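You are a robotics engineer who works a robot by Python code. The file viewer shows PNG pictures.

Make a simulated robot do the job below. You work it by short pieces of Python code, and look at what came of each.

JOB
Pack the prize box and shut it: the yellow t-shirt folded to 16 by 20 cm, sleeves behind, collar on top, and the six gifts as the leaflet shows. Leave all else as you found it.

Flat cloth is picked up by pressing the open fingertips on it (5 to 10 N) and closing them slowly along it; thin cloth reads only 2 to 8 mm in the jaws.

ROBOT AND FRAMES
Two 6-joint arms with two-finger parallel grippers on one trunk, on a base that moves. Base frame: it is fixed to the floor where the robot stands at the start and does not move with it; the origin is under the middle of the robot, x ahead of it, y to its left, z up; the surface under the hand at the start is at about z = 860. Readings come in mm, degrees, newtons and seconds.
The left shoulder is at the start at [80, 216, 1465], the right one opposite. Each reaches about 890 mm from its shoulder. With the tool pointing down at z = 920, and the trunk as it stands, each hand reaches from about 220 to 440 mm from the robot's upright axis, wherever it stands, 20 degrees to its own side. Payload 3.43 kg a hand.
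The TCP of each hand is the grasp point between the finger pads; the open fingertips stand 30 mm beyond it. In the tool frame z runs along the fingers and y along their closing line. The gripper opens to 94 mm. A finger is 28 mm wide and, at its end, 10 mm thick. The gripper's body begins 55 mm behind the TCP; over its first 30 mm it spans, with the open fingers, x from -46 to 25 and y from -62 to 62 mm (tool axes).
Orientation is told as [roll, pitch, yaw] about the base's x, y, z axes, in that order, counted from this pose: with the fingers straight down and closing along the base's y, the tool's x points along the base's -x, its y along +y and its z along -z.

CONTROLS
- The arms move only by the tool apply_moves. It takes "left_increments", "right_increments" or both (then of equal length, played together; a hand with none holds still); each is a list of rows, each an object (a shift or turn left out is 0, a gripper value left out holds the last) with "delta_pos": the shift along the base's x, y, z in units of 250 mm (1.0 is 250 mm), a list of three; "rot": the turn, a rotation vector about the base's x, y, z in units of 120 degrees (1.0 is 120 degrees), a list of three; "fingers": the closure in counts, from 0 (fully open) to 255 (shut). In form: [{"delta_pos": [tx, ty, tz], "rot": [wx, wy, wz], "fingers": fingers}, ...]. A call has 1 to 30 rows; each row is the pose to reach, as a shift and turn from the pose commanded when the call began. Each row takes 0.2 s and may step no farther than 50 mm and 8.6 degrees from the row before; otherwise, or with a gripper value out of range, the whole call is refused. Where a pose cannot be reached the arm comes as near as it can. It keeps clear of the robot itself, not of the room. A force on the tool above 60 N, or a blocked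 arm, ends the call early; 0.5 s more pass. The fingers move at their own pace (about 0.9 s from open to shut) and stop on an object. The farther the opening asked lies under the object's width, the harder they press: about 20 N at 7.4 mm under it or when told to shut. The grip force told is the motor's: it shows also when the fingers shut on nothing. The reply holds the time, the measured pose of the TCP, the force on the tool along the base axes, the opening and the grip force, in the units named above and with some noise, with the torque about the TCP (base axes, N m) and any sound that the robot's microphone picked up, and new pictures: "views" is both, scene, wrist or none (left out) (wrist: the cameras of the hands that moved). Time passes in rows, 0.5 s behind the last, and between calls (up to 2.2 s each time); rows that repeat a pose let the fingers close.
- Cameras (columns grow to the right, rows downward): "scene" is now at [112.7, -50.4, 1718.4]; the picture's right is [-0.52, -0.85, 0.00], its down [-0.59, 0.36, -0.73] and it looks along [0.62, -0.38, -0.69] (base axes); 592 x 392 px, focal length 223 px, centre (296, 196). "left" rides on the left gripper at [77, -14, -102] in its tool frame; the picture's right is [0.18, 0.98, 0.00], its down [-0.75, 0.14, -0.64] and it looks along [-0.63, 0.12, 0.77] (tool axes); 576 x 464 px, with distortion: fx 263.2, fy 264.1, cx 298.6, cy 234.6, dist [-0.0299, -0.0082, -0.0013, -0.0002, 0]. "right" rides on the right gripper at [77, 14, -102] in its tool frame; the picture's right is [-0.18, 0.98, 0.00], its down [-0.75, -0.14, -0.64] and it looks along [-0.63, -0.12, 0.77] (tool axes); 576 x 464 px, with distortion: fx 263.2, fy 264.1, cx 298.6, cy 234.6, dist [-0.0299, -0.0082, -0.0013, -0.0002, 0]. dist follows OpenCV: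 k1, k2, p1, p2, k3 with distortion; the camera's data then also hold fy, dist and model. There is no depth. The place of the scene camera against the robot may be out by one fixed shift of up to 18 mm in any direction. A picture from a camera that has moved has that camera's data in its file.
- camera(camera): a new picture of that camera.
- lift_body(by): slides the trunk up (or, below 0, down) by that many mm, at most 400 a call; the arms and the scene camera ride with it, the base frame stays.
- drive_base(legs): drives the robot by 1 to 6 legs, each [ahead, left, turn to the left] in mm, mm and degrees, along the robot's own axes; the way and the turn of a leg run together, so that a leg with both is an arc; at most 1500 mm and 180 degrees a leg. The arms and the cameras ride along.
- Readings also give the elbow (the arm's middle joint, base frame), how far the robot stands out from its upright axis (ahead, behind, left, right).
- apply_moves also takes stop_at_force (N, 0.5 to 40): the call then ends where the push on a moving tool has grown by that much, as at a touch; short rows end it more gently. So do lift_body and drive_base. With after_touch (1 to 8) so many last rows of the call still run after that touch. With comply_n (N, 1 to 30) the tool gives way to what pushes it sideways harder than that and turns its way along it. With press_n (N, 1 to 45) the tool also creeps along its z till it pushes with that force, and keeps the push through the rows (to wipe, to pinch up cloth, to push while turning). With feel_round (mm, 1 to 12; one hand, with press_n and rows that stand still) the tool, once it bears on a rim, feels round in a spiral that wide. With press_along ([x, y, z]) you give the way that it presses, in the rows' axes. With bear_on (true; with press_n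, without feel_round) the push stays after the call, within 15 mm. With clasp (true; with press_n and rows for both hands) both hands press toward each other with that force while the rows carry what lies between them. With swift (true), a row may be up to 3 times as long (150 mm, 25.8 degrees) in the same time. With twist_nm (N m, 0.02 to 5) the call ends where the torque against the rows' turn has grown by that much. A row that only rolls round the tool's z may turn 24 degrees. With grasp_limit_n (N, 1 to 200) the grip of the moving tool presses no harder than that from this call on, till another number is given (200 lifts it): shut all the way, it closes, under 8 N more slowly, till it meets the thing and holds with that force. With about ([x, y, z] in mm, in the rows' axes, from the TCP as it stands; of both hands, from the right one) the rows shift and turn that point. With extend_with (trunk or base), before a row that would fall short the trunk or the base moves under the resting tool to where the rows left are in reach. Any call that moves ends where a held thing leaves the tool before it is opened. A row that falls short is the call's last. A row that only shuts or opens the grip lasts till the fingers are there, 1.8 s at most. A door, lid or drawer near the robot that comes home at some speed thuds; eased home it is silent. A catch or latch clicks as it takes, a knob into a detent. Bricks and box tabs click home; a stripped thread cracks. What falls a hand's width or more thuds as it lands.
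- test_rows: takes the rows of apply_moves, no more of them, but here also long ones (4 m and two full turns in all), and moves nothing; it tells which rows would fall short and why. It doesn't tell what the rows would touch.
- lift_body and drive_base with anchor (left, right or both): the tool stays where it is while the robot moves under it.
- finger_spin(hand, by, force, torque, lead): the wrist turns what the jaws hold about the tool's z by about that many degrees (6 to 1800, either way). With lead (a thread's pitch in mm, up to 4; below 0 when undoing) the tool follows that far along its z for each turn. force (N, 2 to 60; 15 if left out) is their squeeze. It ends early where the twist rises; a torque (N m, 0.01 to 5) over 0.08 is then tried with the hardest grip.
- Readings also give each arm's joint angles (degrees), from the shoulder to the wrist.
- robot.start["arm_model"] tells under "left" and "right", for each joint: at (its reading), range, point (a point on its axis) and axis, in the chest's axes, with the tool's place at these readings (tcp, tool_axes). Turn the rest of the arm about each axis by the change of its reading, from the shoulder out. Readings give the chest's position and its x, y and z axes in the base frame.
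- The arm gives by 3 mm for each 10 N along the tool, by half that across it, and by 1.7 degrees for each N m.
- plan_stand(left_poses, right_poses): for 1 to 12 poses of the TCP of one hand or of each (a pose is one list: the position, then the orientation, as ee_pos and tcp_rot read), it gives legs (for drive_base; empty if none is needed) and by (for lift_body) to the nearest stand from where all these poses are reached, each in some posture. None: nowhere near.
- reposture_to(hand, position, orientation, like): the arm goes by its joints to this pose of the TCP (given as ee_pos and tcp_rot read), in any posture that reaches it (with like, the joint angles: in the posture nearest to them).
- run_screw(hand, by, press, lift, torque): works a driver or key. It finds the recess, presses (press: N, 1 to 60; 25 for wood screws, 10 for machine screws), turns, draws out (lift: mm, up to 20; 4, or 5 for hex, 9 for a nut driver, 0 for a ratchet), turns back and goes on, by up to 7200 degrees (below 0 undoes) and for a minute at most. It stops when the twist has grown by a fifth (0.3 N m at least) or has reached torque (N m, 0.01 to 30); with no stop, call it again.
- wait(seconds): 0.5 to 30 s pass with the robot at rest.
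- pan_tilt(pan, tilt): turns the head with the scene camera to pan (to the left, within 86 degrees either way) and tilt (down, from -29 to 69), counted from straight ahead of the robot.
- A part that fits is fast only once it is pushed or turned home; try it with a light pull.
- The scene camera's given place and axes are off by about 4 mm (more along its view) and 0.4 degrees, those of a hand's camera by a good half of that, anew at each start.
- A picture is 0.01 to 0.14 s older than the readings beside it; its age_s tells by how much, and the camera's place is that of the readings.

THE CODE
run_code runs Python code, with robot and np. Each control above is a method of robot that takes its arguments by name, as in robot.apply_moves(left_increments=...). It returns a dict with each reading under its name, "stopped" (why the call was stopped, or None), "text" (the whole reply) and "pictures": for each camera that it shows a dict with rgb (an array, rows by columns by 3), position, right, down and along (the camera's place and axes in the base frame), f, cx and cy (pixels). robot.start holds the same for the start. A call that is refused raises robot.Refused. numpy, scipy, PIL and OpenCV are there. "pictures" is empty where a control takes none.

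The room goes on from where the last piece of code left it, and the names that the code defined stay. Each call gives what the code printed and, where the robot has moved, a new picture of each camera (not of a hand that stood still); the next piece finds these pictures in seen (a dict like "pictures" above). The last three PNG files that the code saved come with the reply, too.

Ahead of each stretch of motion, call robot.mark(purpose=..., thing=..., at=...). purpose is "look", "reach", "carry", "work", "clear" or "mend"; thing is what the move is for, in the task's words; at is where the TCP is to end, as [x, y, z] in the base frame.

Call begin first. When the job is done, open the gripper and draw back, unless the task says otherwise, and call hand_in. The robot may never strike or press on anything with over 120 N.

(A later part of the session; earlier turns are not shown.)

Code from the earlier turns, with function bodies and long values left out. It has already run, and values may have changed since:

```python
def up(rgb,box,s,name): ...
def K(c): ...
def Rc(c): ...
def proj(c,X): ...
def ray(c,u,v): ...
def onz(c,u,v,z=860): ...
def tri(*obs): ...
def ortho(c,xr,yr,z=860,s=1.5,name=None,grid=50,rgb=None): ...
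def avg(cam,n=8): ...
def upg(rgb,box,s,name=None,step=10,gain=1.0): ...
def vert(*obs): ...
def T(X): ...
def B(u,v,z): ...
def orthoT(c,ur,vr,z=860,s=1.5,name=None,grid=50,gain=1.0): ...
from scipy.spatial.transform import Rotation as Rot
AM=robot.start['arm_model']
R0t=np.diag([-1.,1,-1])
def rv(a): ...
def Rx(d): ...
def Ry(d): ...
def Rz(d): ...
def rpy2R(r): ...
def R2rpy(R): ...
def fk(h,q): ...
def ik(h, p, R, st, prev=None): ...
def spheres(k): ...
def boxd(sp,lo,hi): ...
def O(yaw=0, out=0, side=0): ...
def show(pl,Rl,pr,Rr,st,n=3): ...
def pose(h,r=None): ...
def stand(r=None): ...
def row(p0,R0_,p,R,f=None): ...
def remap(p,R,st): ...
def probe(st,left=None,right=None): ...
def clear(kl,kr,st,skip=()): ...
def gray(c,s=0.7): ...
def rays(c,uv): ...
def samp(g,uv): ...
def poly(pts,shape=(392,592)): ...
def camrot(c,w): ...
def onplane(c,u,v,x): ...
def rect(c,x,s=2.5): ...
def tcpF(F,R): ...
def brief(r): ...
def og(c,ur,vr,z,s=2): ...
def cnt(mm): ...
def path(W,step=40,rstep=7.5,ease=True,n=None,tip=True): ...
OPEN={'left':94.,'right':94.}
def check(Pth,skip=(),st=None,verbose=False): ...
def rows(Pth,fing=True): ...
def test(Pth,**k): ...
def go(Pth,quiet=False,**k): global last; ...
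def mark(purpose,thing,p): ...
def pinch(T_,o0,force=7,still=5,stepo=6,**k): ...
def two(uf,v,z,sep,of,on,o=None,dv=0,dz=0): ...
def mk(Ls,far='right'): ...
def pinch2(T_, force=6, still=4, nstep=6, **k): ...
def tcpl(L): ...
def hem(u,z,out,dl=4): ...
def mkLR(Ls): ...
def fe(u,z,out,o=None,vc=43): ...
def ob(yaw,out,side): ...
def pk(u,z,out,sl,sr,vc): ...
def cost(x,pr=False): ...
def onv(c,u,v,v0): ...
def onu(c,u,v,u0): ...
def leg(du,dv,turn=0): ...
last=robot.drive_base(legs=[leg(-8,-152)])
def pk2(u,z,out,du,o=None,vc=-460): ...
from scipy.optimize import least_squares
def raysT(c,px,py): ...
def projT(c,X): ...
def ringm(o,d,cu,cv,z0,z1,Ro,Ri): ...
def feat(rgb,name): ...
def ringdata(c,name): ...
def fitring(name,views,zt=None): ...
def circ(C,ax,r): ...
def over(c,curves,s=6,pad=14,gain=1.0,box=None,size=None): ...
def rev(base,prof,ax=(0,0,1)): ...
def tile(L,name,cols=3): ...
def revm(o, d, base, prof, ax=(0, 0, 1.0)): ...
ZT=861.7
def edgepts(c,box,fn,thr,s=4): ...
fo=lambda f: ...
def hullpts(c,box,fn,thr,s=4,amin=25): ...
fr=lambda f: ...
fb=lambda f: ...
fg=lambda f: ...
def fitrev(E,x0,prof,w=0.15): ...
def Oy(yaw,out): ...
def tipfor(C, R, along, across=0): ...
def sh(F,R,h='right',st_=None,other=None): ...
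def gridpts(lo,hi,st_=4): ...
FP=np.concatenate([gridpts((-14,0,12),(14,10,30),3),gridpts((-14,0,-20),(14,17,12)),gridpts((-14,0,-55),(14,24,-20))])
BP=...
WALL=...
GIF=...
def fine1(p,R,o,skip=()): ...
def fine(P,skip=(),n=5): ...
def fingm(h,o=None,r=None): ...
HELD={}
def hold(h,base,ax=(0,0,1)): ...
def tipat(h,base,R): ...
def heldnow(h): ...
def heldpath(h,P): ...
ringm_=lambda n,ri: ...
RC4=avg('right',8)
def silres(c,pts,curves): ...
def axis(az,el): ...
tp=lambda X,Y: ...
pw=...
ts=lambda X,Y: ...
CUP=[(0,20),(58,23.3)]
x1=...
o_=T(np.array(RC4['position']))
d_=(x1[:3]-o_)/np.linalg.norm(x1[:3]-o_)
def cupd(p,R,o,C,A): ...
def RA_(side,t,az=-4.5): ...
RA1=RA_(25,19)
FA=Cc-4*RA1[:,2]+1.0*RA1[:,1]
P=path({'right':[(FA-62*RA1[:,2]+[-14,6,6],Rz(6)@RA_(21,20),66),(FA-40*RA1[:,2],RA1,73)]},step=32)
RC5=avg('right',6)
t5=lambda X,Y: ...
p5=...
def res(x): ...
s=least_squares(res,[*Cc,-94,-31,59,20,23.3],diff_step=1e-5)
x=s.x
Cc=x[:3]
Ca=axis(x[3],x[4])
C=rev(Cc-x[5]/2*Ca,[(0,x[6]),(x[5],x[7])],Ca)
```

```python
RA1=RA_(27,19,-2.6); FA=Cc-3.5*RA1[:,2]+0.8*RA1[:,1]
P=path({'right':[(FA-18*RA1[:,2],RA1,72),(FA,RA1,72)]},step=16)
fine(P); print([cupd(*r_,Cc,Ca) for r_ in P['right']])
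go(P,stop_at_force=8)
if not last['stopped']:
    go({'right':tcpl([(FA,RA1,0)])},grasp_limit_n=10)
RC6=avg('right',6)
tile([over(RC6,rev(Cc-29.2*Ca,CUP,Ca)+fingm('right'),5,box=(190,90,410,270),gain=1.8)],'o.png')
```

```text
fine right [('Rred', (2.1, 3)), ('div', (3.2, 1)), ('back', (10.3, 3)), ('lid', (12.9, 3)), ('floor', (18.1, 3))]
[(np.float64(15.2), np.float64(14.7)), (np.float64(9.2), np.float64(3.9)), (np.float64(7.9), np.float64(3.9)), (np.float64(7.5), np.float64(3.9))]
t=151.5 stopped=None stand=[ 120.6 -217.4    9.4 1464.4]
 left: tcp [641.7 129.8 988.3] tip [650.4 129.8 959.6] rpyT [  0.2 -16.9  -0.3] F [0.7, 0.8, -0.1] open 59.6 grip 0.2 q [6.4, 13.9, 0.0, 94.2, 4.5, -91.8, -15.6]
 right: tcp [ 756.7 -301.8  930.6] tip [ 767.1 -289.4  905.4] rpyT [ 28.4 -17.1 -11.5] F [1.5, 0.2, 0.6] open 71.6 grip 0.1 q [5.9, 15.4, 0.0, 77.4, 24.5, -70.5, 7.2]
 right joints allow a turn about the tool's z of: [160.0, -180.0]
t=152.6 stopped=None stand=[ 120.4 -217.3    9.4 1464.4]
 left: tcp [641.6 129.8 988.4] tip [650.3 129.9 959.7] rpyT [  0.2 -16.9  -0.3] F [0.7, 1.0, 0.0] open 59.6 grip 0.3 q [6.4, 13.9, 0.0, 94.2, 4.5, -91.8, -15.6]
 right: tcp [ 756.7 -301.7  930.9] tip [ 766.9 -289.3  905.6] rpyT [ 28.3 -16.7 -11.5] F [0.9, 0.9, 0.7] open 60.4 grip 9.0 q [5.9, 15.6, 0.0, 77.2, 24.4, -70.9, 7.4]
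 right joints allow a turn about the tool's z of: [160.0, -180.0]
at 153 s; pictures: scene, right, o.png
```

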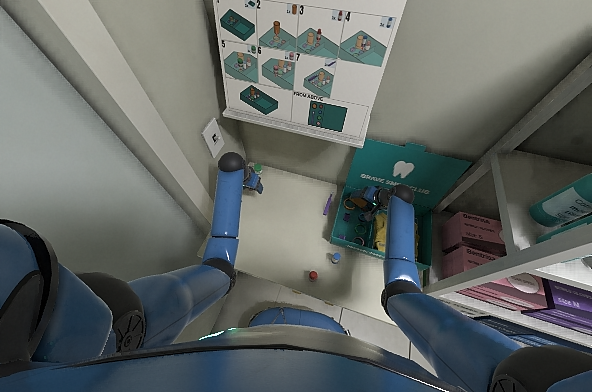

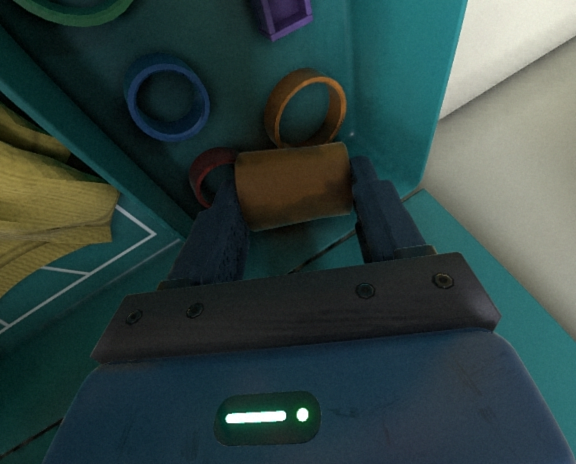

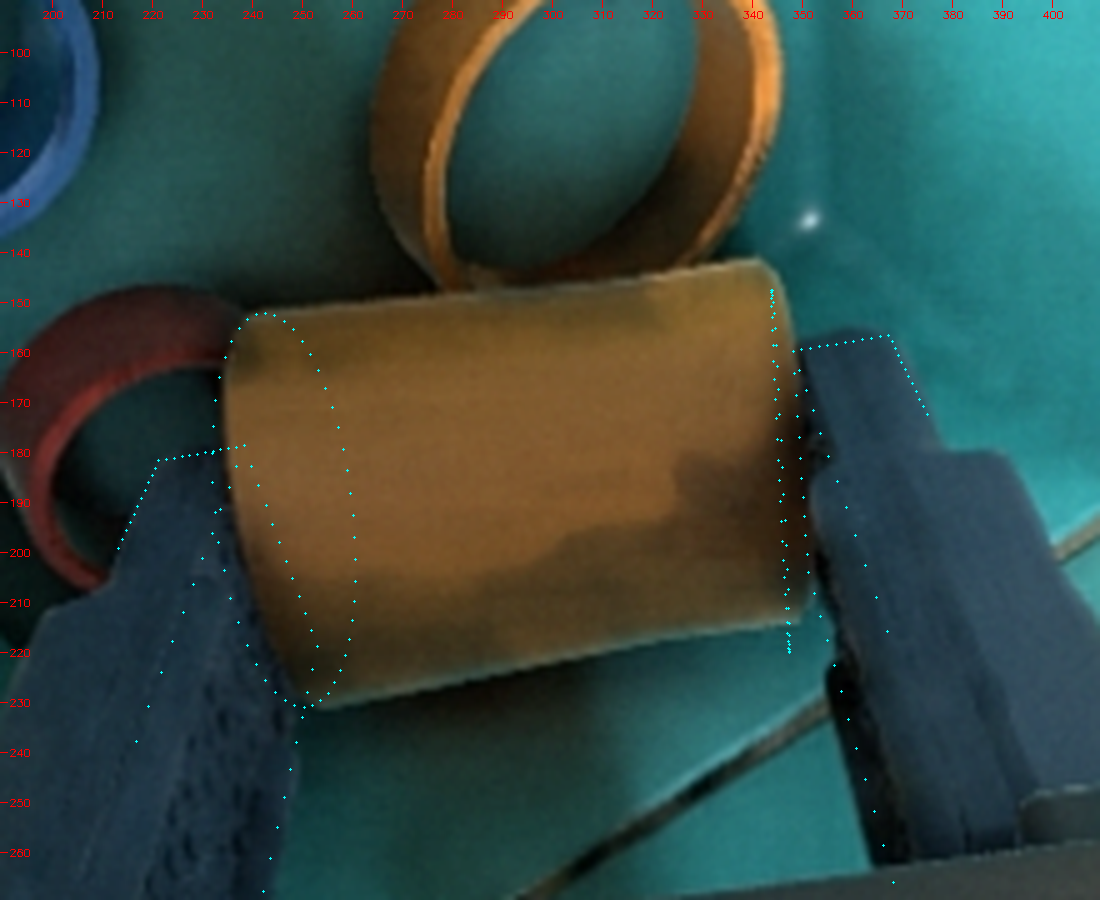

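```python
p,R=pose('right'); F0=p+30*R[:,2]
P=path({'right':[(F0+[-0.5,1.5,8],RA1,0),(F0+[-5,2,22],RA1,0)]},step=9)
go(P)
RC7=avg('right',6)
tile([upg(c_['rgb'],(215,125,385,250),5,gain=1.8) for c_ in (RC6,RC7)],'o.png',1)
```

```text
t=153.7 stopped=None stand=[ 120.7 -217.5    9.4 1464.4]
 left: tcp [641.8 129.7 988.3] tip [650.5 129.7 959.6] rpyT [  0.2 -16.9  -0.3] F [0.8, 1.1, -0.1] open 59.6 grip 0.2 q [6.4, 13.9, 0.0, 94.2, 4.5, -91.8, -15.6]
 right: tcp [ 752.2 -300.2  952.9] tip [ 762.4 -287.8  927.6] rpyT [ 28.2 -16.7 -11.5] F [1.9, 0.1, -1.6] open 60.4 grip 8.8 q [5.6, 14.7, 0.0, 82.5, 23.7, -74.7, 9.6]
 right joints allow a turn about the tool's z of: [160.0, -180.0]
at 154 s; pictures: scene, right, o.png
```

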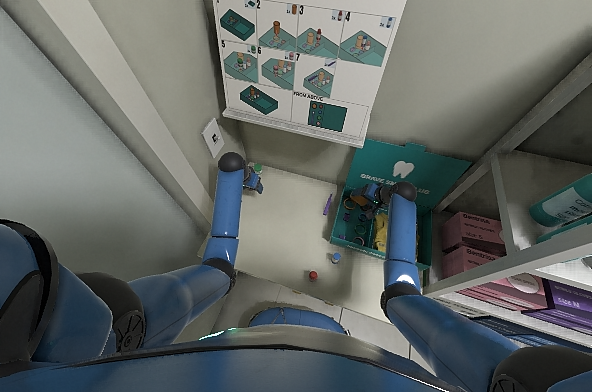

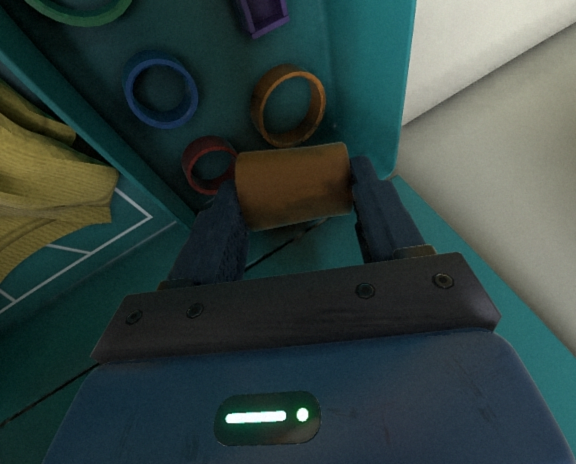

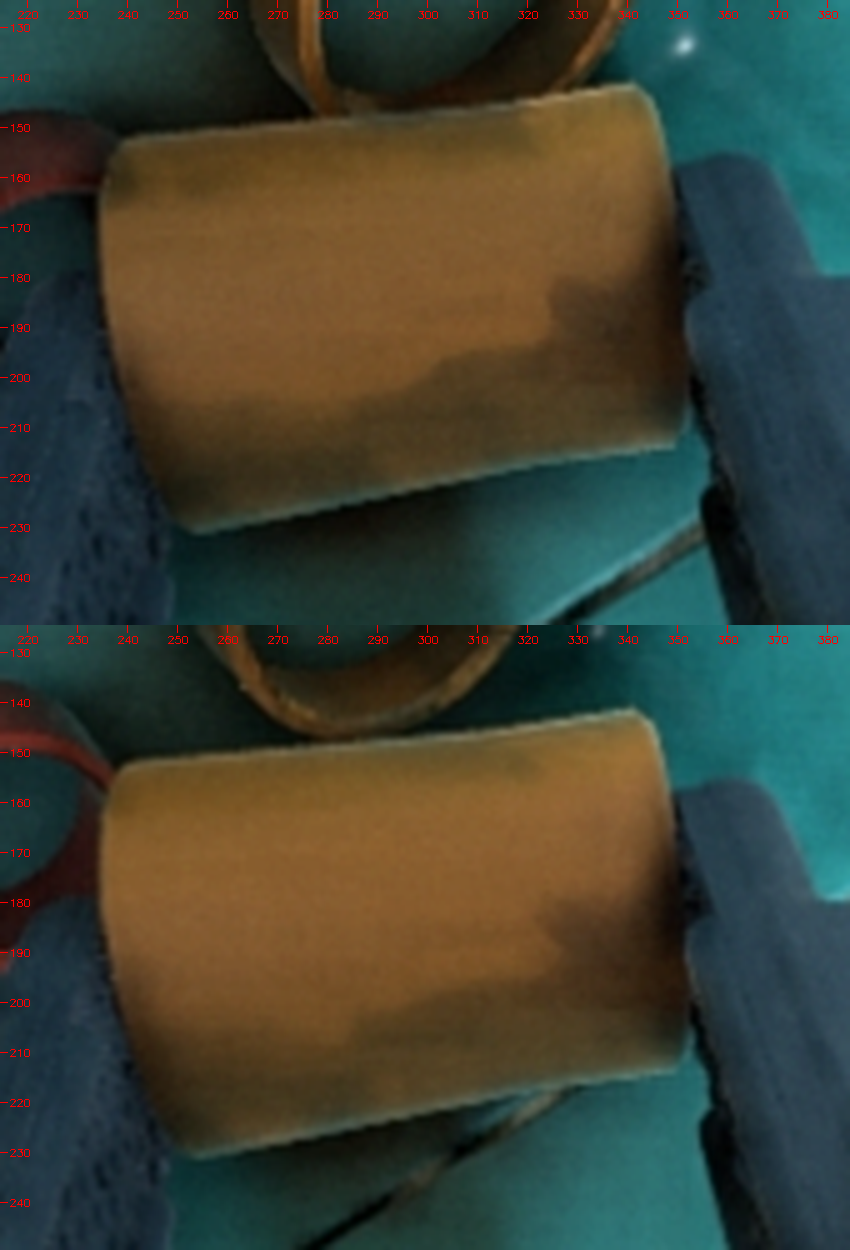

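```python
p,R=pose('right')
t7=lambda X,Y:(215+X/5-0.5,125+(Y-625)/5-0.5)
p7=[t7(*q) for q in [(125,763),(105,800),(100,870),(115,970),(150,1080),(195,1156),(300,1137),(450,1103),(670,1069),(688,1020),(688,940),(672,810),(655,730),(635,709),(450,735),(300,749)]]
CUP2=lambda rb,rt:[(0,rb-1),(1,rb),(16,rb),(60.2,rt)]
def cupin(x): return p+R@np.array([x[0],30.1,x[1]]),-R[:,1]
s=least_squares(lambda x:silres(RC7,p7,rev(cupin(x)[0],CUP2(x[2],x[3]),cupin(x)[1])),[0,33,20,23.6],diff_step=1e-4); print(s.x.round(1),np.std(s.fun).round(2))
s2=least_squares(lambda x:silres(RC7,p7,rev(cupin(x)[0],CUP2(20,23.6),cupin(x)[1])),[0,33],diff_step=1e-4); print(s2.x.round(1),np.std(s2.fun).round(2))
tile([over(RC7,rev(cupin(s.x)[0],CUP2(*s.x[2:]),-R[:,1]),5,size=75,gain=1.8)],'o.png')
hold('right',*cupin(s.x))
for yaw in (0,30,60,90):
  for cu,cv in ((450,-440),(480,-420)):
    Rt=Rz(yaw)@Rx(-58)@R0t; print(yaw,end=' '); sh(tipat('right',(cu,cv,ZT+11),Rt),Rt)
for t in (0,7):
    R_=Oy(0,t); sh((470,-460,905),R_); sh((752,-282,907),R_); fine({'right':tcpl([((752,-282,907),R_,16)])})
for yw in (90,-90):
    R_=O(yw,4,0); sh((448,-440,905),R_); sh((730,-260,907),R_); fine({'right':tcpl([((730,-260,907),R_,16)])})
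```

```text
[-1.7 40.5 20.6 24. ] 0.71
[-1.2 39.6] 0.81
0 [ 448. -447.  904.] l [  7.  14.  94.   5. -92. -16.] mg 23 D 517| r [ -29.  -12.   95.  -48. -117.   29.] mg -2 D 514| [('r-table', 37), ('l-switch', 50), ('l-wallL', 60)]
0 [ 478. -427.  904.] l [  7.  14.  94.   5. -92. -16.] mg 23 D 517| r [ -28.   -6.   90.  -49. -117.   28.] mg -2 D 534| [('r-table', 37), ('l-switch', 50), ('l-wallL', 60)]
30 [ 452. -447.  904.] l [  7.  14.  94.   5. -92. -16.] mg 23 D 517| r [ -41.  -25.  105.  -54. -101.   20.] mg 14 D 474| [('r-table', 37), ('l-switch', 50), ('l-wallL', 60)]
30 [ 482. -427.  904.] l [  7.  14.  94.   5. -92. -16.] mg 23 D 517| r [ -38.  -20.  102.  -55. -100.   17.] mg 15 D 488| [('r-table', 37), ('l-switch', 50), ('l-wallL', 60)]
60 [ 455. -445.  904.] l [  7.  14.  94.   5. -92. -16.] mg 23 D 517| r [-47. -40. 112. -60. -77.  14.] mg 26 D 445| [('r-table', 37), ('l-switch', 50), ('l-wallL', 60)]
60 [ 485. -425.  904.] l [  7.  14.  94.   5. -92. -16.] mg 23 D 517| r [-40. -35. 110. -60. -74.   8.] mg 31 D 452| [('r-table', 37), ('l-switch', 50), ('l-wallL', 60)]
90 [ 457. -442.  904.] l [  7.  14.  94.   5. -92. -16.] mg 23 D 517| r [ 56. -47. 113.  68. -42. 179.] mg -7 D 437| [('r-chest', -27), ('r-table', 37), ('l-switch', 50)]
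90 [ 487. -422.  904.] l [  7.  14.  94.   5. -92. -16.] mg 23 D 517| r [  14.  -45.  113.   22.  -11. -114.] mg 21 D 439| [('r-chest', 35), ('r-table', 37), ('l-switch', 50)]
[ 470 -460  905] l [  7.  14.  94.   5. -92. -16.] mg 23 D 517| r [  20.  -18.  121.   -0. -102.  -10.] mg 13 D 403| [('r-post', 50), ('l-switch', 50), ('l-wallL', 60)]
[ 752 -282  907] l [  7.  14.  94.   5. -92. -16.] mg 23 D 517| r [ -5.  31.  61.  -0. -91.  15.] mg 24 D 624| [('r-lid2', -7), ('r-lid1', -6), ('r-lid3', 9)]
 fine right [('lid', (-1.0, 0)), ('back', (26.5, 0)), ('Rorange', (29.0, 0)), ('Rred', (29.2, 0)), ('left', (36.5, 0))]
[ 470 -460  905] l [  7.  14.  94.   5. -92. -16.] mg 23 D 517| r [ 21. -23. 124.   1. -94. -12.] mg 21 D 388| [('l-switch', 50), ('r-post', 52), ('r-chest', 54)]
[ 752 -282  907] l [  7.  14.  94.   5. -92. -16.] mg 23 D 517| r [ -6.  25.  69.  -2. -88.  15.] mg 27 D 602| [('r-lid1', 6), ('r-lid2', 8), ('r-lid3', 35)]
 fine right [('lid', (11.4, 0)), ('back', (26.6, 0)), ('Rorange', (27.3, 0)), ('Rred', (29.6, 0)), ('Rblue', (35.2, 0))]
[ 448 -440  905] l [  7.  14.  94.   5. -92. -16.] mg 23 D 517| r [ 16. -25. 125.   0. -96. -97.] mg 19 D 381| [('l-switch', 50), ('r-post', 53), ('r-chest', 59)]
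[ 730 -260  907] l [  7.  14.  94.   5. -92. -16.] mg 23 D 517| r [ -9.  25.  70.  -1. -91. -72.] mg 24 D 599| [('r-lid1', -1), ('r-lid2', 5), ('r-lid3', 47)]
 fine right [('lid', (12.7, 0)), ('left', (25.5, 0)), ('Rorange', (28.9, 0)), ('back', (38.8, 0)), ('Rblue', (42.8, 0))]
[ 448 -440  905] l [  7.  14.  94.   5. -92. -16.] mg 23 D 517| r [ 16. -25. 125.   0. -96.  83.] mg 19 D 381| [('l-switch', 50), ('r-chest', 59), ('l-wallL', 60)]
[ 730 -260  907] l [  7.  14.  94.   5. -92. -16.] mg 23 D 517| r [ -9.  25.  70.  -1. -91. 108.] mg 24 D 599| [('r-lid1', -1), ('r-lid2', 5), ('r-lid3', 47)]
 fine right [('lid', (12.7, 0)), ('left', (25.5, 0)), ('Rorange', (28.9, 0)), ('back', (38.8, 0)), ('Rblue', (42.8, 0))]
at 154 s; pictures: o.png
```

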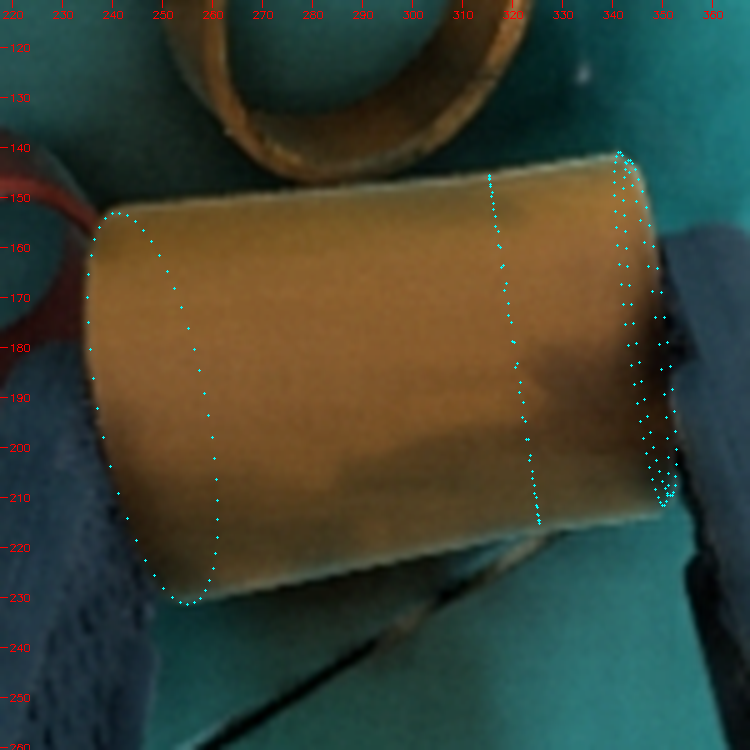

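```python
p,R=pose('right'); hold('right',p+R@np.array([-0.5,30.2,38]),-R[:,1])
Rup=Rz(45)@Rx(-61)@R0t
from scipy.spatial.transform import Slerp
def sl(Ra,Rb,t): return Slerp([0,1],Rot.from_matrix([Ra,Rb]))(t).as_matrix()
Fup=tipat('right',(470,-440,ZT+20*np.cos(np.radians(61))),Rup); print(Fup)
W=[((745,-292,968),sl(RA1,Rup,0.1),0),((660,-330,995),sl(RA1,Rup,0.38),0),((560,-392,992),sl(RA1,Rup,0.68),0),((488,-434,960),sl(RA1,Rup,0.92),0),(Fup+[0,0,9],Rup,0)]
P=path({'right':W},step=28,rstep=6)
test(P); fine({'right':[(p_,R_,60.4) for p_,R_,o in P['right']]})
def heldclear(h,P,prof,skip=()):
    w={}
    for i,(p_,R_,o) in enumerate(P[h]):
        X=np.concatenate(rev(p_+R_@HELD[h][0],prof,R_@HELD[h][1]))
        for n,(lo,hi) in WALL.items():
            q=np.maximum(np.array(lo)-X,X-np.array(hi)); d=(np.linalg.norm(np.maximum(q,0),axis=1)+np.minimum(q.max(1),0)).min()
            if n not in w or d<w[n][0]: w[n]=(round(float(d),1),i)
        for n,(u_,v_,r,zt) in GIF.items():
            if n in skip: continue
            q=np.c_[np.hypot(X[:,0]-u_,X[:,1]-v_)-r,X[:,2]-zt]; d=(np.linalg.norm(np.maximum(q,0),axis=1)+np.minimum(q.max(1),0)).min()
            if n not in w or d<w[n][0]: w[n]=(round(float(d),1),i)
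    print(' held',sorted(w.items(),key=lambda x:x[1])[:5])
CUP=[(0,20),(16,20),(38,21.8),(60.2,23.6)]
heldclear('right',P,CUP)
```

```text
[ 475.05177794 -445.75888472  901.68818452]
rows 19 margins {'right': (np.float64(19.4), 7, [-9.0, -2.0, 0.0, 118.0, -15.0, -96.0, 0.0])} jump 6 [('r-lid1', (19, 0)), ('r-lid2', (28, 0)), ('r-table', (39, 18)), ('r-lid3', (48, 0))]
every row is in reach
 fine right [('floor', (13.5, 18)), ('back', (22.2, 0)), ('lid', (23.4, 0)), ('div', (29.8, 0)), ('front', (34.4, 10))]
 held [('back', (8.5, 0)), ('floor', (8.7, 18)), ('front', (17.3, 11)), ('left', (29.4, 0)), ('div', (42.8, 10))]
at 154 s; pictures: scene
```

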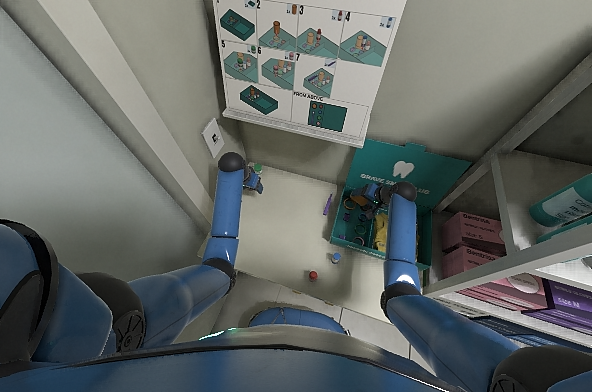

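```python
W[1]=((660,-330,998),W[1][1],0); W[2]=((560,-392,1002),W[2][1],0); W[3]=((488,-434,968),W[3][1],0)
P=path({'right':W},step=28,rstep=6); heldclear('right',P,CUP); check(P)
mark('mend','cup',Fup-30*Rup[:,2])
go(P)
RC8=avg('right',6); S20=avg('scene',10); B_,A_=heldnow('right'); C=rev(B_,CUP,A_); print(B_,A_,min(q[:,2].min() for q in C))
tile([over(RC8,C+fingm('right'),4,size=95,gain=1.3),over(S20,C+fingm('right'),15,size=25,gain=1.3)],'o.png',2)
```

```text
held [('back', (8.6, 0)), ('floor', (8.7, 18)), ('front', (27.0, 11)), ('left', (29.5, 0)), ('div', (43.4, 0))]
rows 19 margins {'right': (np.float64(18.6), 7, [-10.0, -2.0, 0.0, 119.0, -15.0, -96.0, -0.0])} jump 7 [('r-lid1', (19, 0)), ('r-lid2', (28, 0)), ('r-table', (39, 18)), ('r-lid3', (48, 0))]
t=158.3 stopped=None stand=[ 120.5 -217.4    9.4 1464.4]
 left: tcp [641.7 129.8 988.3] tip [650.4 129.8 959.6] rpyT [  0.2 -16.9  -0.3] F [0.7, 1.0, -0.1] open 59.6 grip 0.1 q [6.4, 13.9, 0.0, 94.2, 4.5, -91.8, -15.6]
 right: tcp [ 456.1 -427.8  925. ] tip [ 474.8 -446.1  910.4] rpyT [-60.9  -0.1  45.5] F [4.1, 1.6, 0.1] open 60.0 grip 10.0 q [-41.3, -30.8, 0.0, 107.5, -60.5, -88.1, 14.4]
 right joints allow a turn about the tool's z of: [150.0, -180.0]
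[ 469.67368956 -440.35280843  880.13227541] [ 0.34581003 -0.34196469  0.87377089] 870.4240405450056
at 158 s; pictures: scene, right, o.png
```

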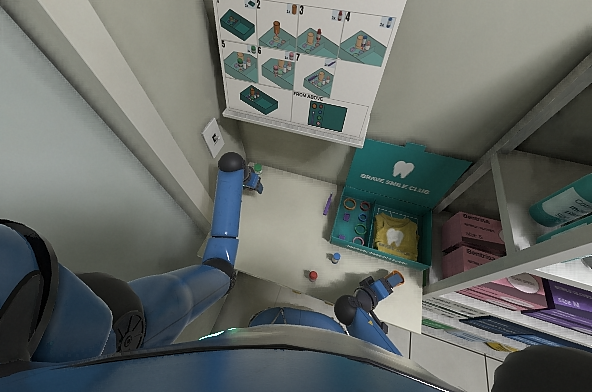

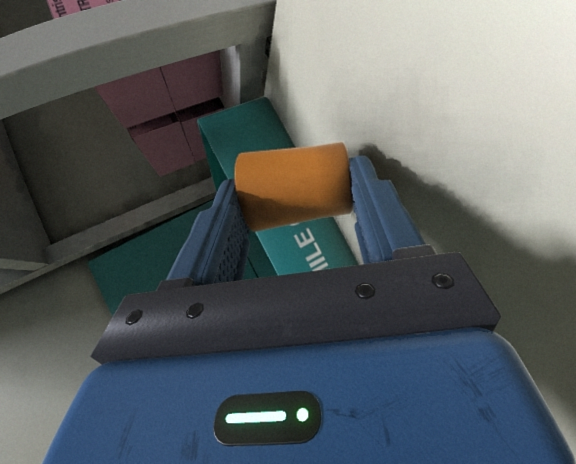

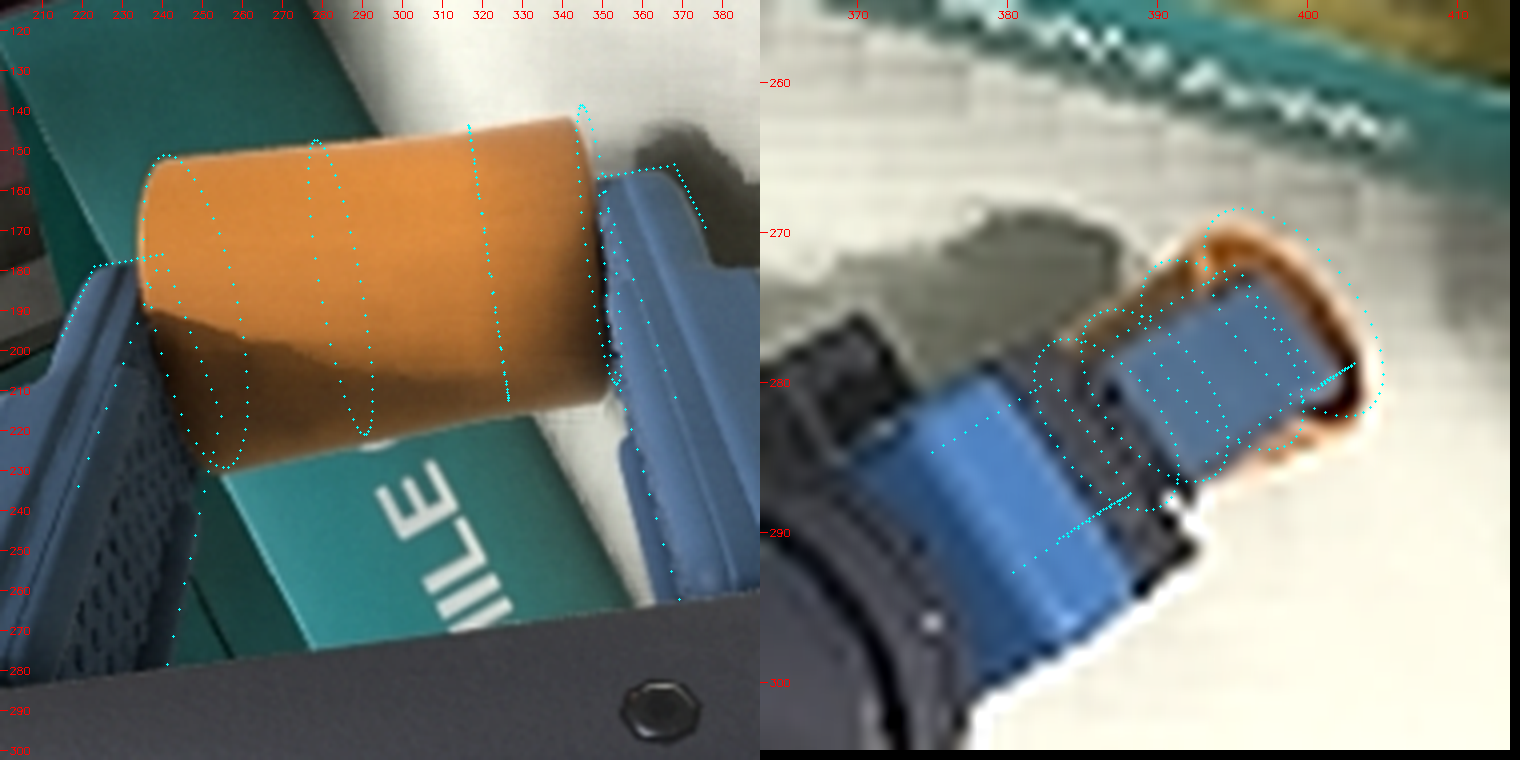

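```python
p,R=pose('right'); F0=p+30*R[:,2]; F1=F0+[0,0,-8]; up_=-Rup[:,1]; bk=np.array([-0.7071,0.7071,0])
L=[(F0+[0,0,-4],Rup,0),(F0+[0,0,-7],Rup,0),(F1,Rup,0),(F1,Rup,0)]
go({'right':tcpl(L)},quiet=True)
F2=F1+2.0*up_
L=[(F1+1.0*up_,Rup,66),(F2,Rup,67),(F2,Rup,67),(F2,Rup,67)]+[(F2+d*bk+[0,0,z_],Rup,67) for d,z_ in ((3,0),(7,0),(11,0),(15,0),(19,0.5),(24,1),(31,3),(42,8))]
P={'right':tcpl(L)}; fine(P)
go(P)
RC9=avg('right',4); S21=avg('scene',10)
C=rev((468.2,-438.2,ZT),CUP)
tile([over(RC9,C,4,size=95,gain=1.3),over(S21,C,15,size=25,gain=1.3)],'o.png',2)
```

```text
fine right [('floor', (3.7, 0)), ('front', (57.2, 3)), ('redcap', (78.3, 11)), ('red', (79.1, 11)), ('blue', (89.0, 1))]
t=161.9 stopped=None stand=[ 120.6 -217.4    9.4 1464.4]
 left: tcp [641.7 129.7 988.3] tip [650.4 129.7 959.6] rpyT [  0.2 -16.9  -0.3] F [0.9, 1.0, -0.1] open 59.6 grip 0.2 q [6.4, 13.9, 0.0, 94.2, 4.5, -91.8, -15.6]
 right: tcp [ 426.8 -398.5  926.8] tip [ 445.4 -417.1  912.4] rpyT [-61.3   0.1  45.1] F [4.7, 0.7, -1.1] open 67.2 grip 0.1 q [-56.5, -29.1, 0.0, 106.7, -56.7, -101.9, 21.4]
 right joints allow a turn about the tool's z of: [150.0, -190.0]
at 162 s; pictures: scene, right, o.png
```

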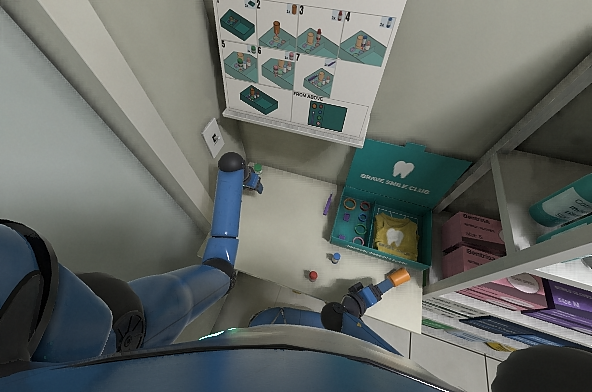

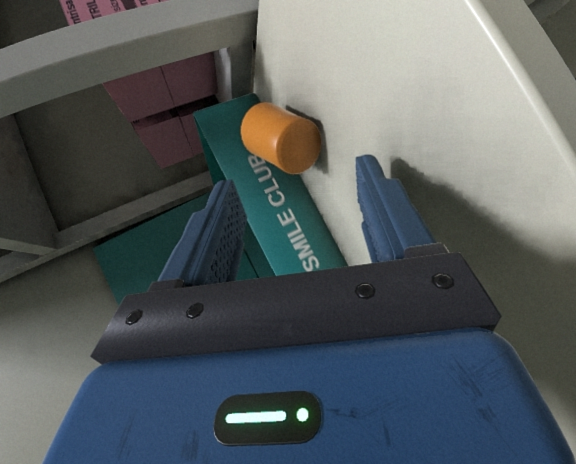

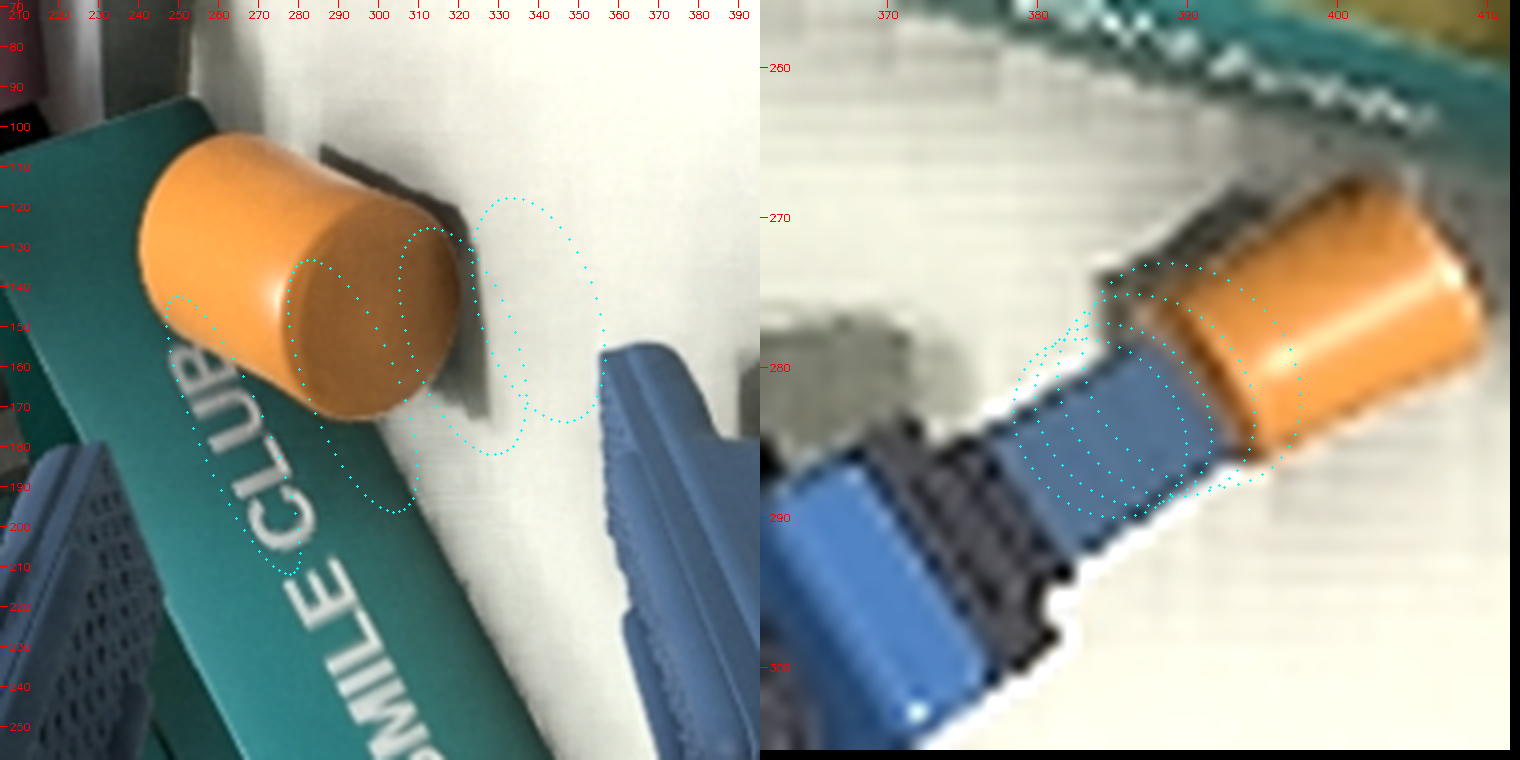

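```python
RC10=avg('right',6); S22=avg('scene',10)
print(np.abs(RC10['rgb'][95:180,230:330].astype(float)-RC9['rgb'][95:180,230:330]).mean())
eo=hullpts(RC10,(230,92,330,182),lambda f:(f[...,0]-f[...,2])/(f.sum(-1)+12),0.14)
def lyc(x,el=4.0):
    A=axis(x[2],el); return np.array([x[0],x[1],ZT+20.0]),A
def res(x):
    b_,A=lyc(x,x[3]); return np.r_[silres(RC10,eo,rev(b_+[0,0,x[4]],CUP,A)),0.5*(x[3]-3.5),0.5*x[4]]
s=least_squares(res,[484,-455,-45,3.5,0],diff_step=1e-4,loss='soft_l1'); x=s.x; print(x.round(1),np.std(s.fun).round(2))
Cb,Ca=lyc(x,x[3]); Cb=Cb+[0,0,x[4]]; C=rev(Cb,CUP,Ca); print(Cb,Cb+60*Ca)
tile([over(RC10,C,6,size=60,gain=1.1),over(S22,C,18,size=20,gain=1.1)],'o.png',2)
print(AM['right']['range'])
```

```text
0.8898039215686274
[ 4.739e+02 -4.526e+02 -4.360e+01  2.000e-01  5.300e+00] 0.52
[ 473.93734283 -452.55502429  886.98451586] [ 517.4049956  -493.91352751  887.17784023]
[[-107.0, 107.0], [-66.0, 124.0], [0.0, 0.0], [2.0, 147.0], [-164.0, 164.0], [-115.0, 115.0], [-172.0, 172.0]]
at 162 s; pictures: o.png
```

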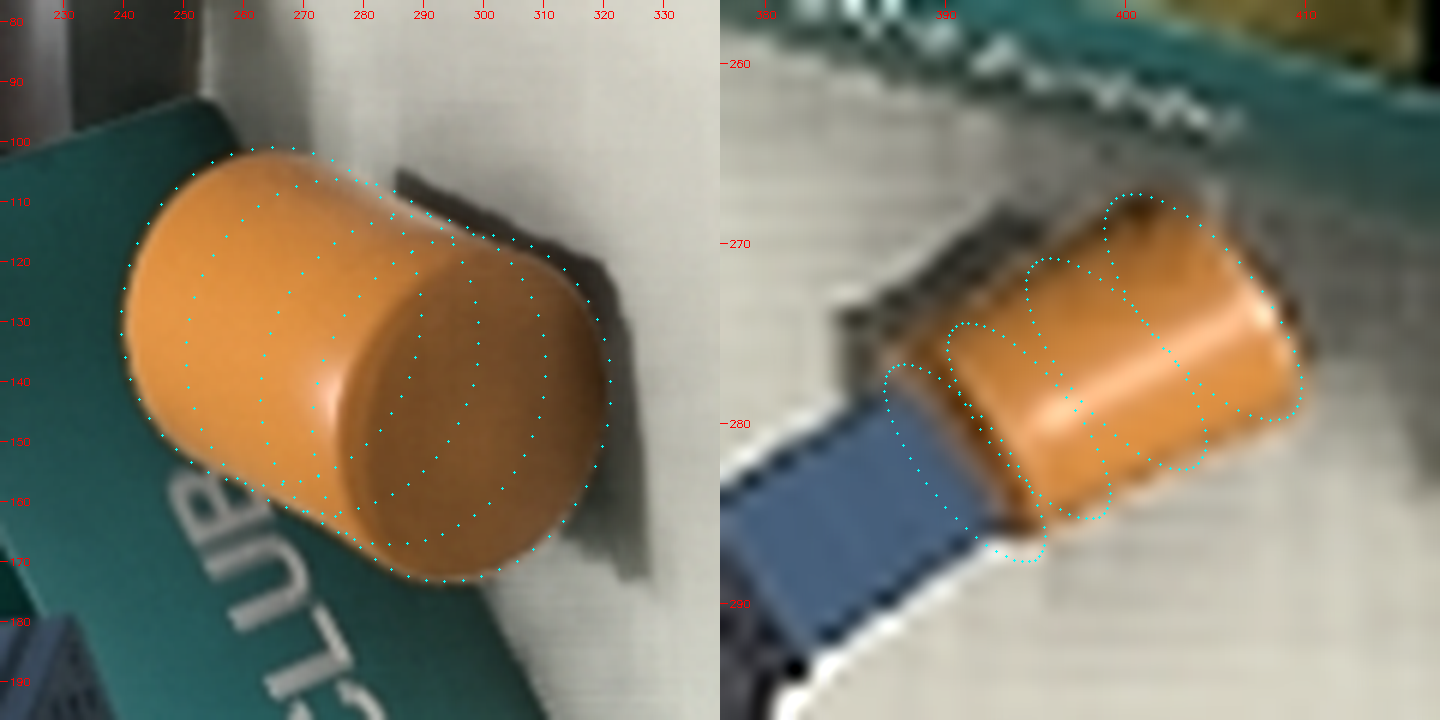

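```python
def res(x): return silres(RC10,eo,rev((x[0],x[1],ZT+23.8),CUP,axis(x[2],0)))
s=least_squares(res,[474,-453,-44],diff_step=1e-4,loss='soft_l1'); x=s.x; print(x.round(1),np.std(s.fun).round(2))
Cb=np.array([x[0],x[1],ZT+23.8]); Ca=axis(x[2],0); yw=x[2]+180
for psi in (8,12,16):
    Rg=Oy(yw,psi); Fg=tipfor(Cb+42*Ca,Rg,17); sh(Fg,Rg); sh(Fg-45*Rg[:,2],Rg); fine({'right':tcpl([(Fg,Rg,62)])})
    for y2 in (yw,yw+15):
        Ru=Oy(y2,psi-90); Fu=tipfor((485,-460,ZT+42),Ru,17); sh(Fu,Ru); fine({'right':tcpl([(Fu,Ru,62)])})
```

```text
[ 477.3 -453.6  -44.7] 0.57
[ 505. -481.  869.] l [  7.  14.  94.   5. -92. -16.] mg 23 D 517| r [  26.   -8.  105.    4. -104. -151.] mg 11 D 475| [('r-post', 23), ('r-pinkb', 37), ('l-switch', 51)]
[ 510. -486.  913.] l [  7.  14.  94.   5. -92. -16.] mg 23 D 517| r [  26.   -6.  111.    4. -112. -151.] mg 3 D 446| [('r-post', 26), ('r-pinkb', 42), ('l-switch', 51)]
 fine right [('front', (-1.9, 0)), ('floor', (4.7, 0)), ('right', (33.0, 0)), ('div', (77.6, 0)), ('Rpink', (112.3, 0))]
[ 497. -472.  901.] l [  7.  14.  94.   5. -92. -16.] mg 23 D 517| r [-39. -24.  86. -82. -89. -61.] mg 26 D 550| [('r-table', 10), ('l-switch', 51), ('l-wallL', 60)]
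 fine right [('floor', (5.6, 0)), ('front', (29.8, 0)), ('div', (67.4, 0)), ('blue', (80.2, 0)), ('red', (85.2, 0))]
[ 500. -468.  901.] l [  7.  14.  94.   5. -92. -16.] mg 23 D 517| r [-36. -32.  89. -91. -73. -58.] mg 34 D 538| [('r-table', 10), ('l-switch', 51), ('l-wallL', 60)]
 fine right [('floor', (5.6, 0)), ('front', (35.4, 0)), ('div', (74.8, 0)), ('right', (95.7, 0)), ('Rpink', (109.1, 0))]
[ 505. -481.  869.] l [  7.  14.  94.   5. -92. -16.] mg 23 D 517| r [  27.   -6.  102.    6. -107. -152.] mg 8 D 486| [('r-post', 22), ('r-pinkb', 32), ('l-switch', 51)]
[ 511. -487.  913.] l [  7.  14.  94.   5. -92. -16.] mg 23 D 517| r [  28.   -4.  108.    6. -115. -152.] mg 0 D 460| [('r-post', 18), ('r-pinkb', 32), ('r-board', 47)]
 fine right [('front', (-2.0, 0)), ('floor', (4.0, 0)), ('right', (24.5, 0)), ('div', (80.2, 0)), ('Rpink', (112.4, 0))]
[ 497. -472.  900.] l [  7.  14.  94.   5. -92. -16.] mg 23 D 517| r [-38. -26.  90. -78. -87. -64.] mg 28 D 536| [('r-table', 17), ('l-switch', 51), ('l-wallL', 60)]
 fine right [('floor', (10.8, 0)), ('front', (29.3, 0)), ('div', (67.3, 0)), ('blue', (80.1, 0)), ('red', (84.3, 0))]
[ 499. -468.  900.] l [  7.  14.  94.   5. -92. -16.] mg 23 D 517| r [-35. -33.  93. -87. -70. -62.] mg 33 D 523| [('r-table', 17), ('l-switch', 51), ('l-wallL', 60)]
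 fine right [('floor', (10.8, 0)), ('front', (34.7, 0)), ('div', (74.7, 0)), ('right', (94.9, 0)), ('Rpink', (109.3, 0))]
[ 504. -480.  869.] l [  7.  14.  94.   5. -92. -16.] mg 23 D 517| r [  28.   -4.   99.    7. -110. -153.] mg 5 D 498| [('r-post', 17), ('r-pinkb', 27), ('l-switch', 51)]
[ 513. -489.  912.] l [  7.  14.  94.   5. -92. -16.] mg 23 D 517| r [  29.   -2.  105.    8. -118. -152.] mg -3 D 474| [('r-post', 13), ('r-pinkb', 22), ('r-board', 44)]
 fine right [('front', (-2.0, 0)), ('floor', (3.3, 0)), ('right', (15.9, 0)), ('div', (81.7, 0)), ('Rpink', (112.6, 0))]
[ 497. -471.  899.] l [  7.  14.  94.   5. -92. -16.] mg 23 D 517| r [-36. -27.  93. -75. -84. -67.] mg 31 D 521| [('r-table', 24), ('l-switch', 51), ('l-wallL', 60)]
 fine right [('floor', (16.2, 0)), ('front', (28.8, 0)), ('div', (67.3, 0)), ('blue', (80.2, 0)), ('red', (84.0, 0))]
[ 499. -468.  899.] l [  7.  14.  94.   5. -92. -16.] mg 23 D 517| r [-32. -34.  97. -84. -66. -66.] mg 32 D 509| [('r-table', 24), ('l-switch', 51), ('l-wallL', 60)]
 fine right [('floor', (16.2, 0)), ('front', (34.1, 0)), ('div', (74.6, 0)), ('right', (94.2, 0)), ('blue', (109.6, 0))]
at 162 s; pictures: none, as the robot has not moved
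```

```python
FP=np.concatenate([gridpts((-14,0,12),(14,10,30),3),gridpts((-14,0,-20),(14,18,12)),gridpts((-14,0,-55),(14,21,-20))])
Rg=Oy(yw,11); Fg=tipfor(Cb+39*Ca,Rg,17); Rh=Oy(yw,6); Fh=Fg+[-1,0,52]
p,R=pose('right')
W=[((455,-428,942),sl(R,Rh,0.22),66),((480,-455,945),sl(R,Rh,0.65),62),(Fh,Rh,58)]
P=path({'right':W},step=35,rstep=8); test(P); fine(P); print([min(cupd(*r_,Cb+30*Ca,Ca)) for r_ in P['right']])
fine({'right':tcpl([(Fg,Rg,57)])})
wl=[np.linspace([557,-567,z],[557,-216,z],60) for z in (ZT,935)]
tile([over(RC10,wl,3,box=(180,60,400,290))],'o.png')
```

```text
rows 15 margins {'right': (np.float64(3.5), 14, [25.0, -9.0, 0.0, 115.0, 3.0, -112.0, -150.0])} jump 23 [('r-post', (-2, 11)), ('r-chest', (40, 8)), ('l-switch', (51, 14)), ('r-table', (52, 0))]
right hand would fall short: row 9, 10, 11, 12, 13, 14, 15 (row 9: the arm would meet the robot's body; short by 6.0 mm and 5.0 degrees; another posture of the arm reaches the last pose; with extend_with the robot looks for a place from which the rows are in reach)
 fine right [('front', (11.2, 14)), ('floor', (20.7, 0)), ('right', (83.0, 14)), ('div', (86.6, 14)), ('redcap', (91.4, 0))]
[np.float64(53.9), np.float64(59.0), np.float64(56.3), np.float64(52.4), np.float64(48.2), np.float64(44.4), np.float64(41.3), np.float64(39.1), np.float64(38.0), np.float64(37.3), np.float64(35.4), np.float64(32.8), np.float64(29.4), np.float64(24.1), np.float64(21.4)]
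 fine right [('front', (0.6, 0)), ('floor', (4.1, 0)), ('right', (26.7, 0)), ('div', (78.9, 0)), ('Rpink', (113.1, 0))]
at 162 s; pictures: scene, o.png
```

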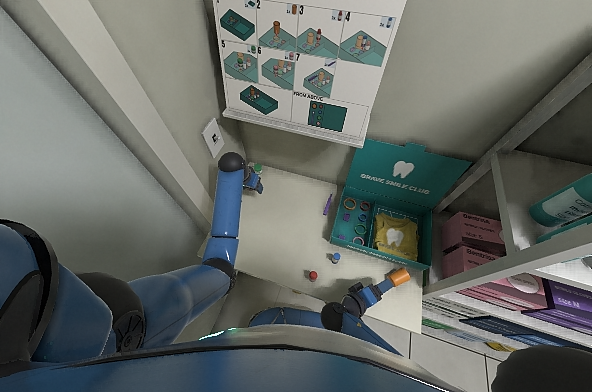

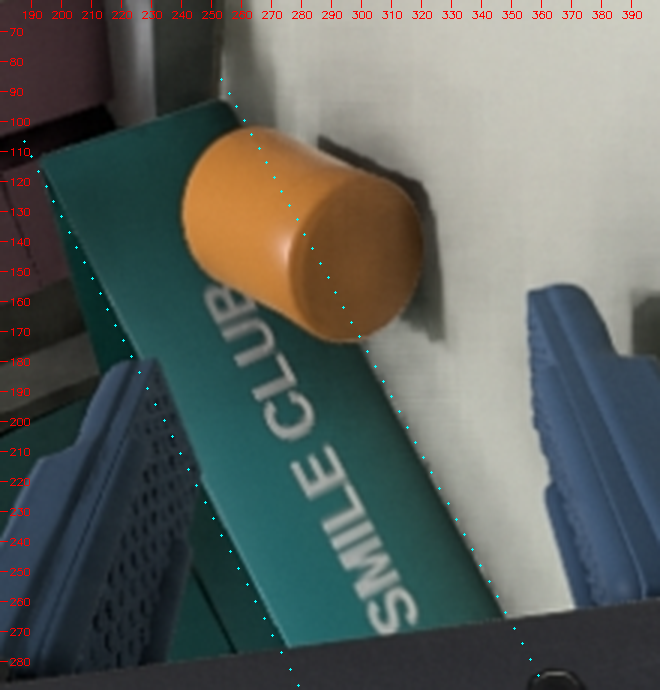

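```python
def qs(P,h='right'):
    prev=np.array(last[h+'_joint angles'])
    for i,(p_,R_,o) in enumerate(P[h]):
        k=ik(h,p_,R_,stand(),prev); prev=k['q']; print(i+1,(p_+30*R_[:,2]).round(),k['q'].round(),'W',k['W'].round(),'E',k['E'].round())
qs(P)
W=[((462,-412,945),sl(R,Rh,0.25),66),((505,-405,968),sl(R,Rh,0.62),62),((522,-440,962),sl(R,Oy(yw,0),0.93),60),(Fh,Rh,58)]
P=path({'right':W},step=35,rstep=8); qs(P); test(P); fine(P)
```

```text
1 [ 447. -419.  920.] [-55. -31.   0. 111. -56. -99.  16.] W [ 298. -283. 1041.] E [ 167. -559. 1136.]
2 [ 450. -423.  933.] [-51. -35.   0. 118. -54. -92.   6.] W [ 299. -304. 1068.] E [ 146. -573. 1147.]
3 [ 454. -426.  941.] [-44. -39.   0. 123. -51. -84.  -6.] W [ 303. -325. 1090.] E [ 117. -576. 1158.]
4 [ 457. -430.  943.] [-34. -41.   0. 127. -46. -75. -21.] W [ 310. -346. 1105.] E [  82. -561. 1167.]
5 [ 461. -435.  943.] [-21. -42.   0. 129. -37. -66. -40.] W [ 321. -367. 1119.] E [  48. -526. 1171.]
6 [ 465. -439.  944.] [ -7. -42.   0. 132. -25. -62. -63.] W [ 334. -387. 1132.] E [  30. -478. 1169.]
7 [ 470. -444.  945.] [  4. -40.   0. 133. -13. -64. -84.] W [ 351. -407. 1144.] E [  33. -435. 1162.]
8 [ 474. -449.  945.] [  13.  -36.    0.  134.   -5.  -70. -101.] W [ 370. -425. 1154.] E [  50. -406. 1150.]
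9 [ 479. -454.  945.] [  18.  -32.    0.  133.    1.  -79. -114.] W [ 391. -442. 1163.] E [  76. -392. 1138.]
10 [ 483. -458.  944.] [  22.  -27.    0.  132.    3.  -87. -123.] W [ 413. -457. 1169.] E [ 104. -388. 1126.]
11 [ 488. -463.  941.] [  24.  -23.    0.  129.    5.  -95. -130.] W [ 438. -470. 1171.] E [ 133. -391. 1116.]
12 [ 492. -468.  936.] [  25.  -18.    0.  125.    5. -102. -137.] W [ 463. -480. 1169.] E [ 161. -397. 1108.]
13 [ 497. -473.  929.] [  25.  -14.    0.  121.    4. -107. -143.] W [ 490. -489. 1163.] E [ 188. -404. 1104.]
14 [ 500. -477.  923.] [  25.  -10.    0.  117.    4. -110. -148.] W [ 510. -494. 1158.] E [ 207. -409. 1101.]
15 [ 502. -479.  921.] [  25.   -9.    0.  115.    3. -112. -150.] W [ 519. -496. 1155.] E [ 215. -412. 1101.]
1 [ 448. -416.  919.] [-55. -31.   0. 110. -56. -99.  16.] W [ 299. -280. 1040.] E [ 169. -557. 1134.]
2 [ 452. -415.  929.] [-52. -34.   0. 116. -54. -94.   6.] W [ 301. -295. 1064.] E [ 153. -568. 1143.]
3 [ 457. -413.  938.] [-47. -36.   0. 121. -51. -87.  -5.] W [ 306. -311. 1086.] E [ 132. -571. 1151.]
4 [ 462. -412.  946.] [-39. -38.   0. 126. -46. -80. -18.] W [ 315. -326. 1107.] E [ 106. -563. 1156.]
5 [ 470. -410.  952.] [-30. -39.   0. 129. -39. -74. -34.] W [ 328. -341. 1126.] E [  82. -542. 1158.]
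6 [ 479. -408.  958.] [-20. -38.   0. 132. -30. -72. -52.] W [ 346. -355. 1144.] E [  67. -511. 1155.]
7 [ 488. -407.  963.] [-11. -35.   0. 134. -20. -73. -69.] W [ 367. -368. 1160.] E [  67. -479. 1147.]
8 [ 497. -406.  966.] [ -4. -32.   0. 135. -12. -78. -84.] W [ 389. -380. 1174.] E [  81. -454. 1136.]
9 [ 504. -405.  968.] [  1. -28.   0. 135.  -7. -85. -96.] W [ 412. -391. 1184.] E [ 101. -437. 1126.]
10 [ 510. -407.  968.] [   5.  -23.    0.  133.   -3.  -91. -105.] W [ 435. -400. 1190.] E [ 125. -427. 1117.]
11 [ 515. -414.  967.] [   7.  -19.    0.  131.   -1.  -98. -114.] W [ 457. -410. 1195.] E [ 149. -420. 1110.]
12 [ 519. -424.  965.] [  10.  -16.    0.  129.   -1. -103. -123.] W [ 479. -421. 1197.] E [ 172. -416. 1106.]
13 [ 522. -437.  963.] [  13.  -12.    0.  126.    0. -108. -132.] W [ 499. -435. 1197.] E [ 194. -414. 1102.]
14 [ 515. -457.  947.] [  19.  -10.    0.  121.    2. -111. -142.] W [ 513. -463. 1182.] E [ 208. -413. 1101.]
15 [ 506. -472.  929.] [  23.   -9.    0.  117.    3. -111. -147.] W [ 518. -486. 1163.] E [ 213. -412. 1101.]
16 [ 502. -479.  921.] [  25.   -9.    0.  115.    3. -112. -150.] W [ 519. -496. 1155.] E [ 215. -412. 1101.]
rows 16 margins {'right': (np.float64(3.5), 15, [25.0, -9.0, 0.0, 115.0, 3.0, -112.0, -150.0])} jump 18 [('r-post', (19, 15)), ('r-table', (50, 0)), ('l-switch', (51, 15)), ('r-board', (57, 15))]
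every row is in reach
 fine right [('front', (11.2, 15)), ('floor', (19.3, 0)), ('div', (65.5, 11)), ('right', (83.0, 15)), ('redcap', (88.3, 0))]
at 162 s; pictures: scene
```

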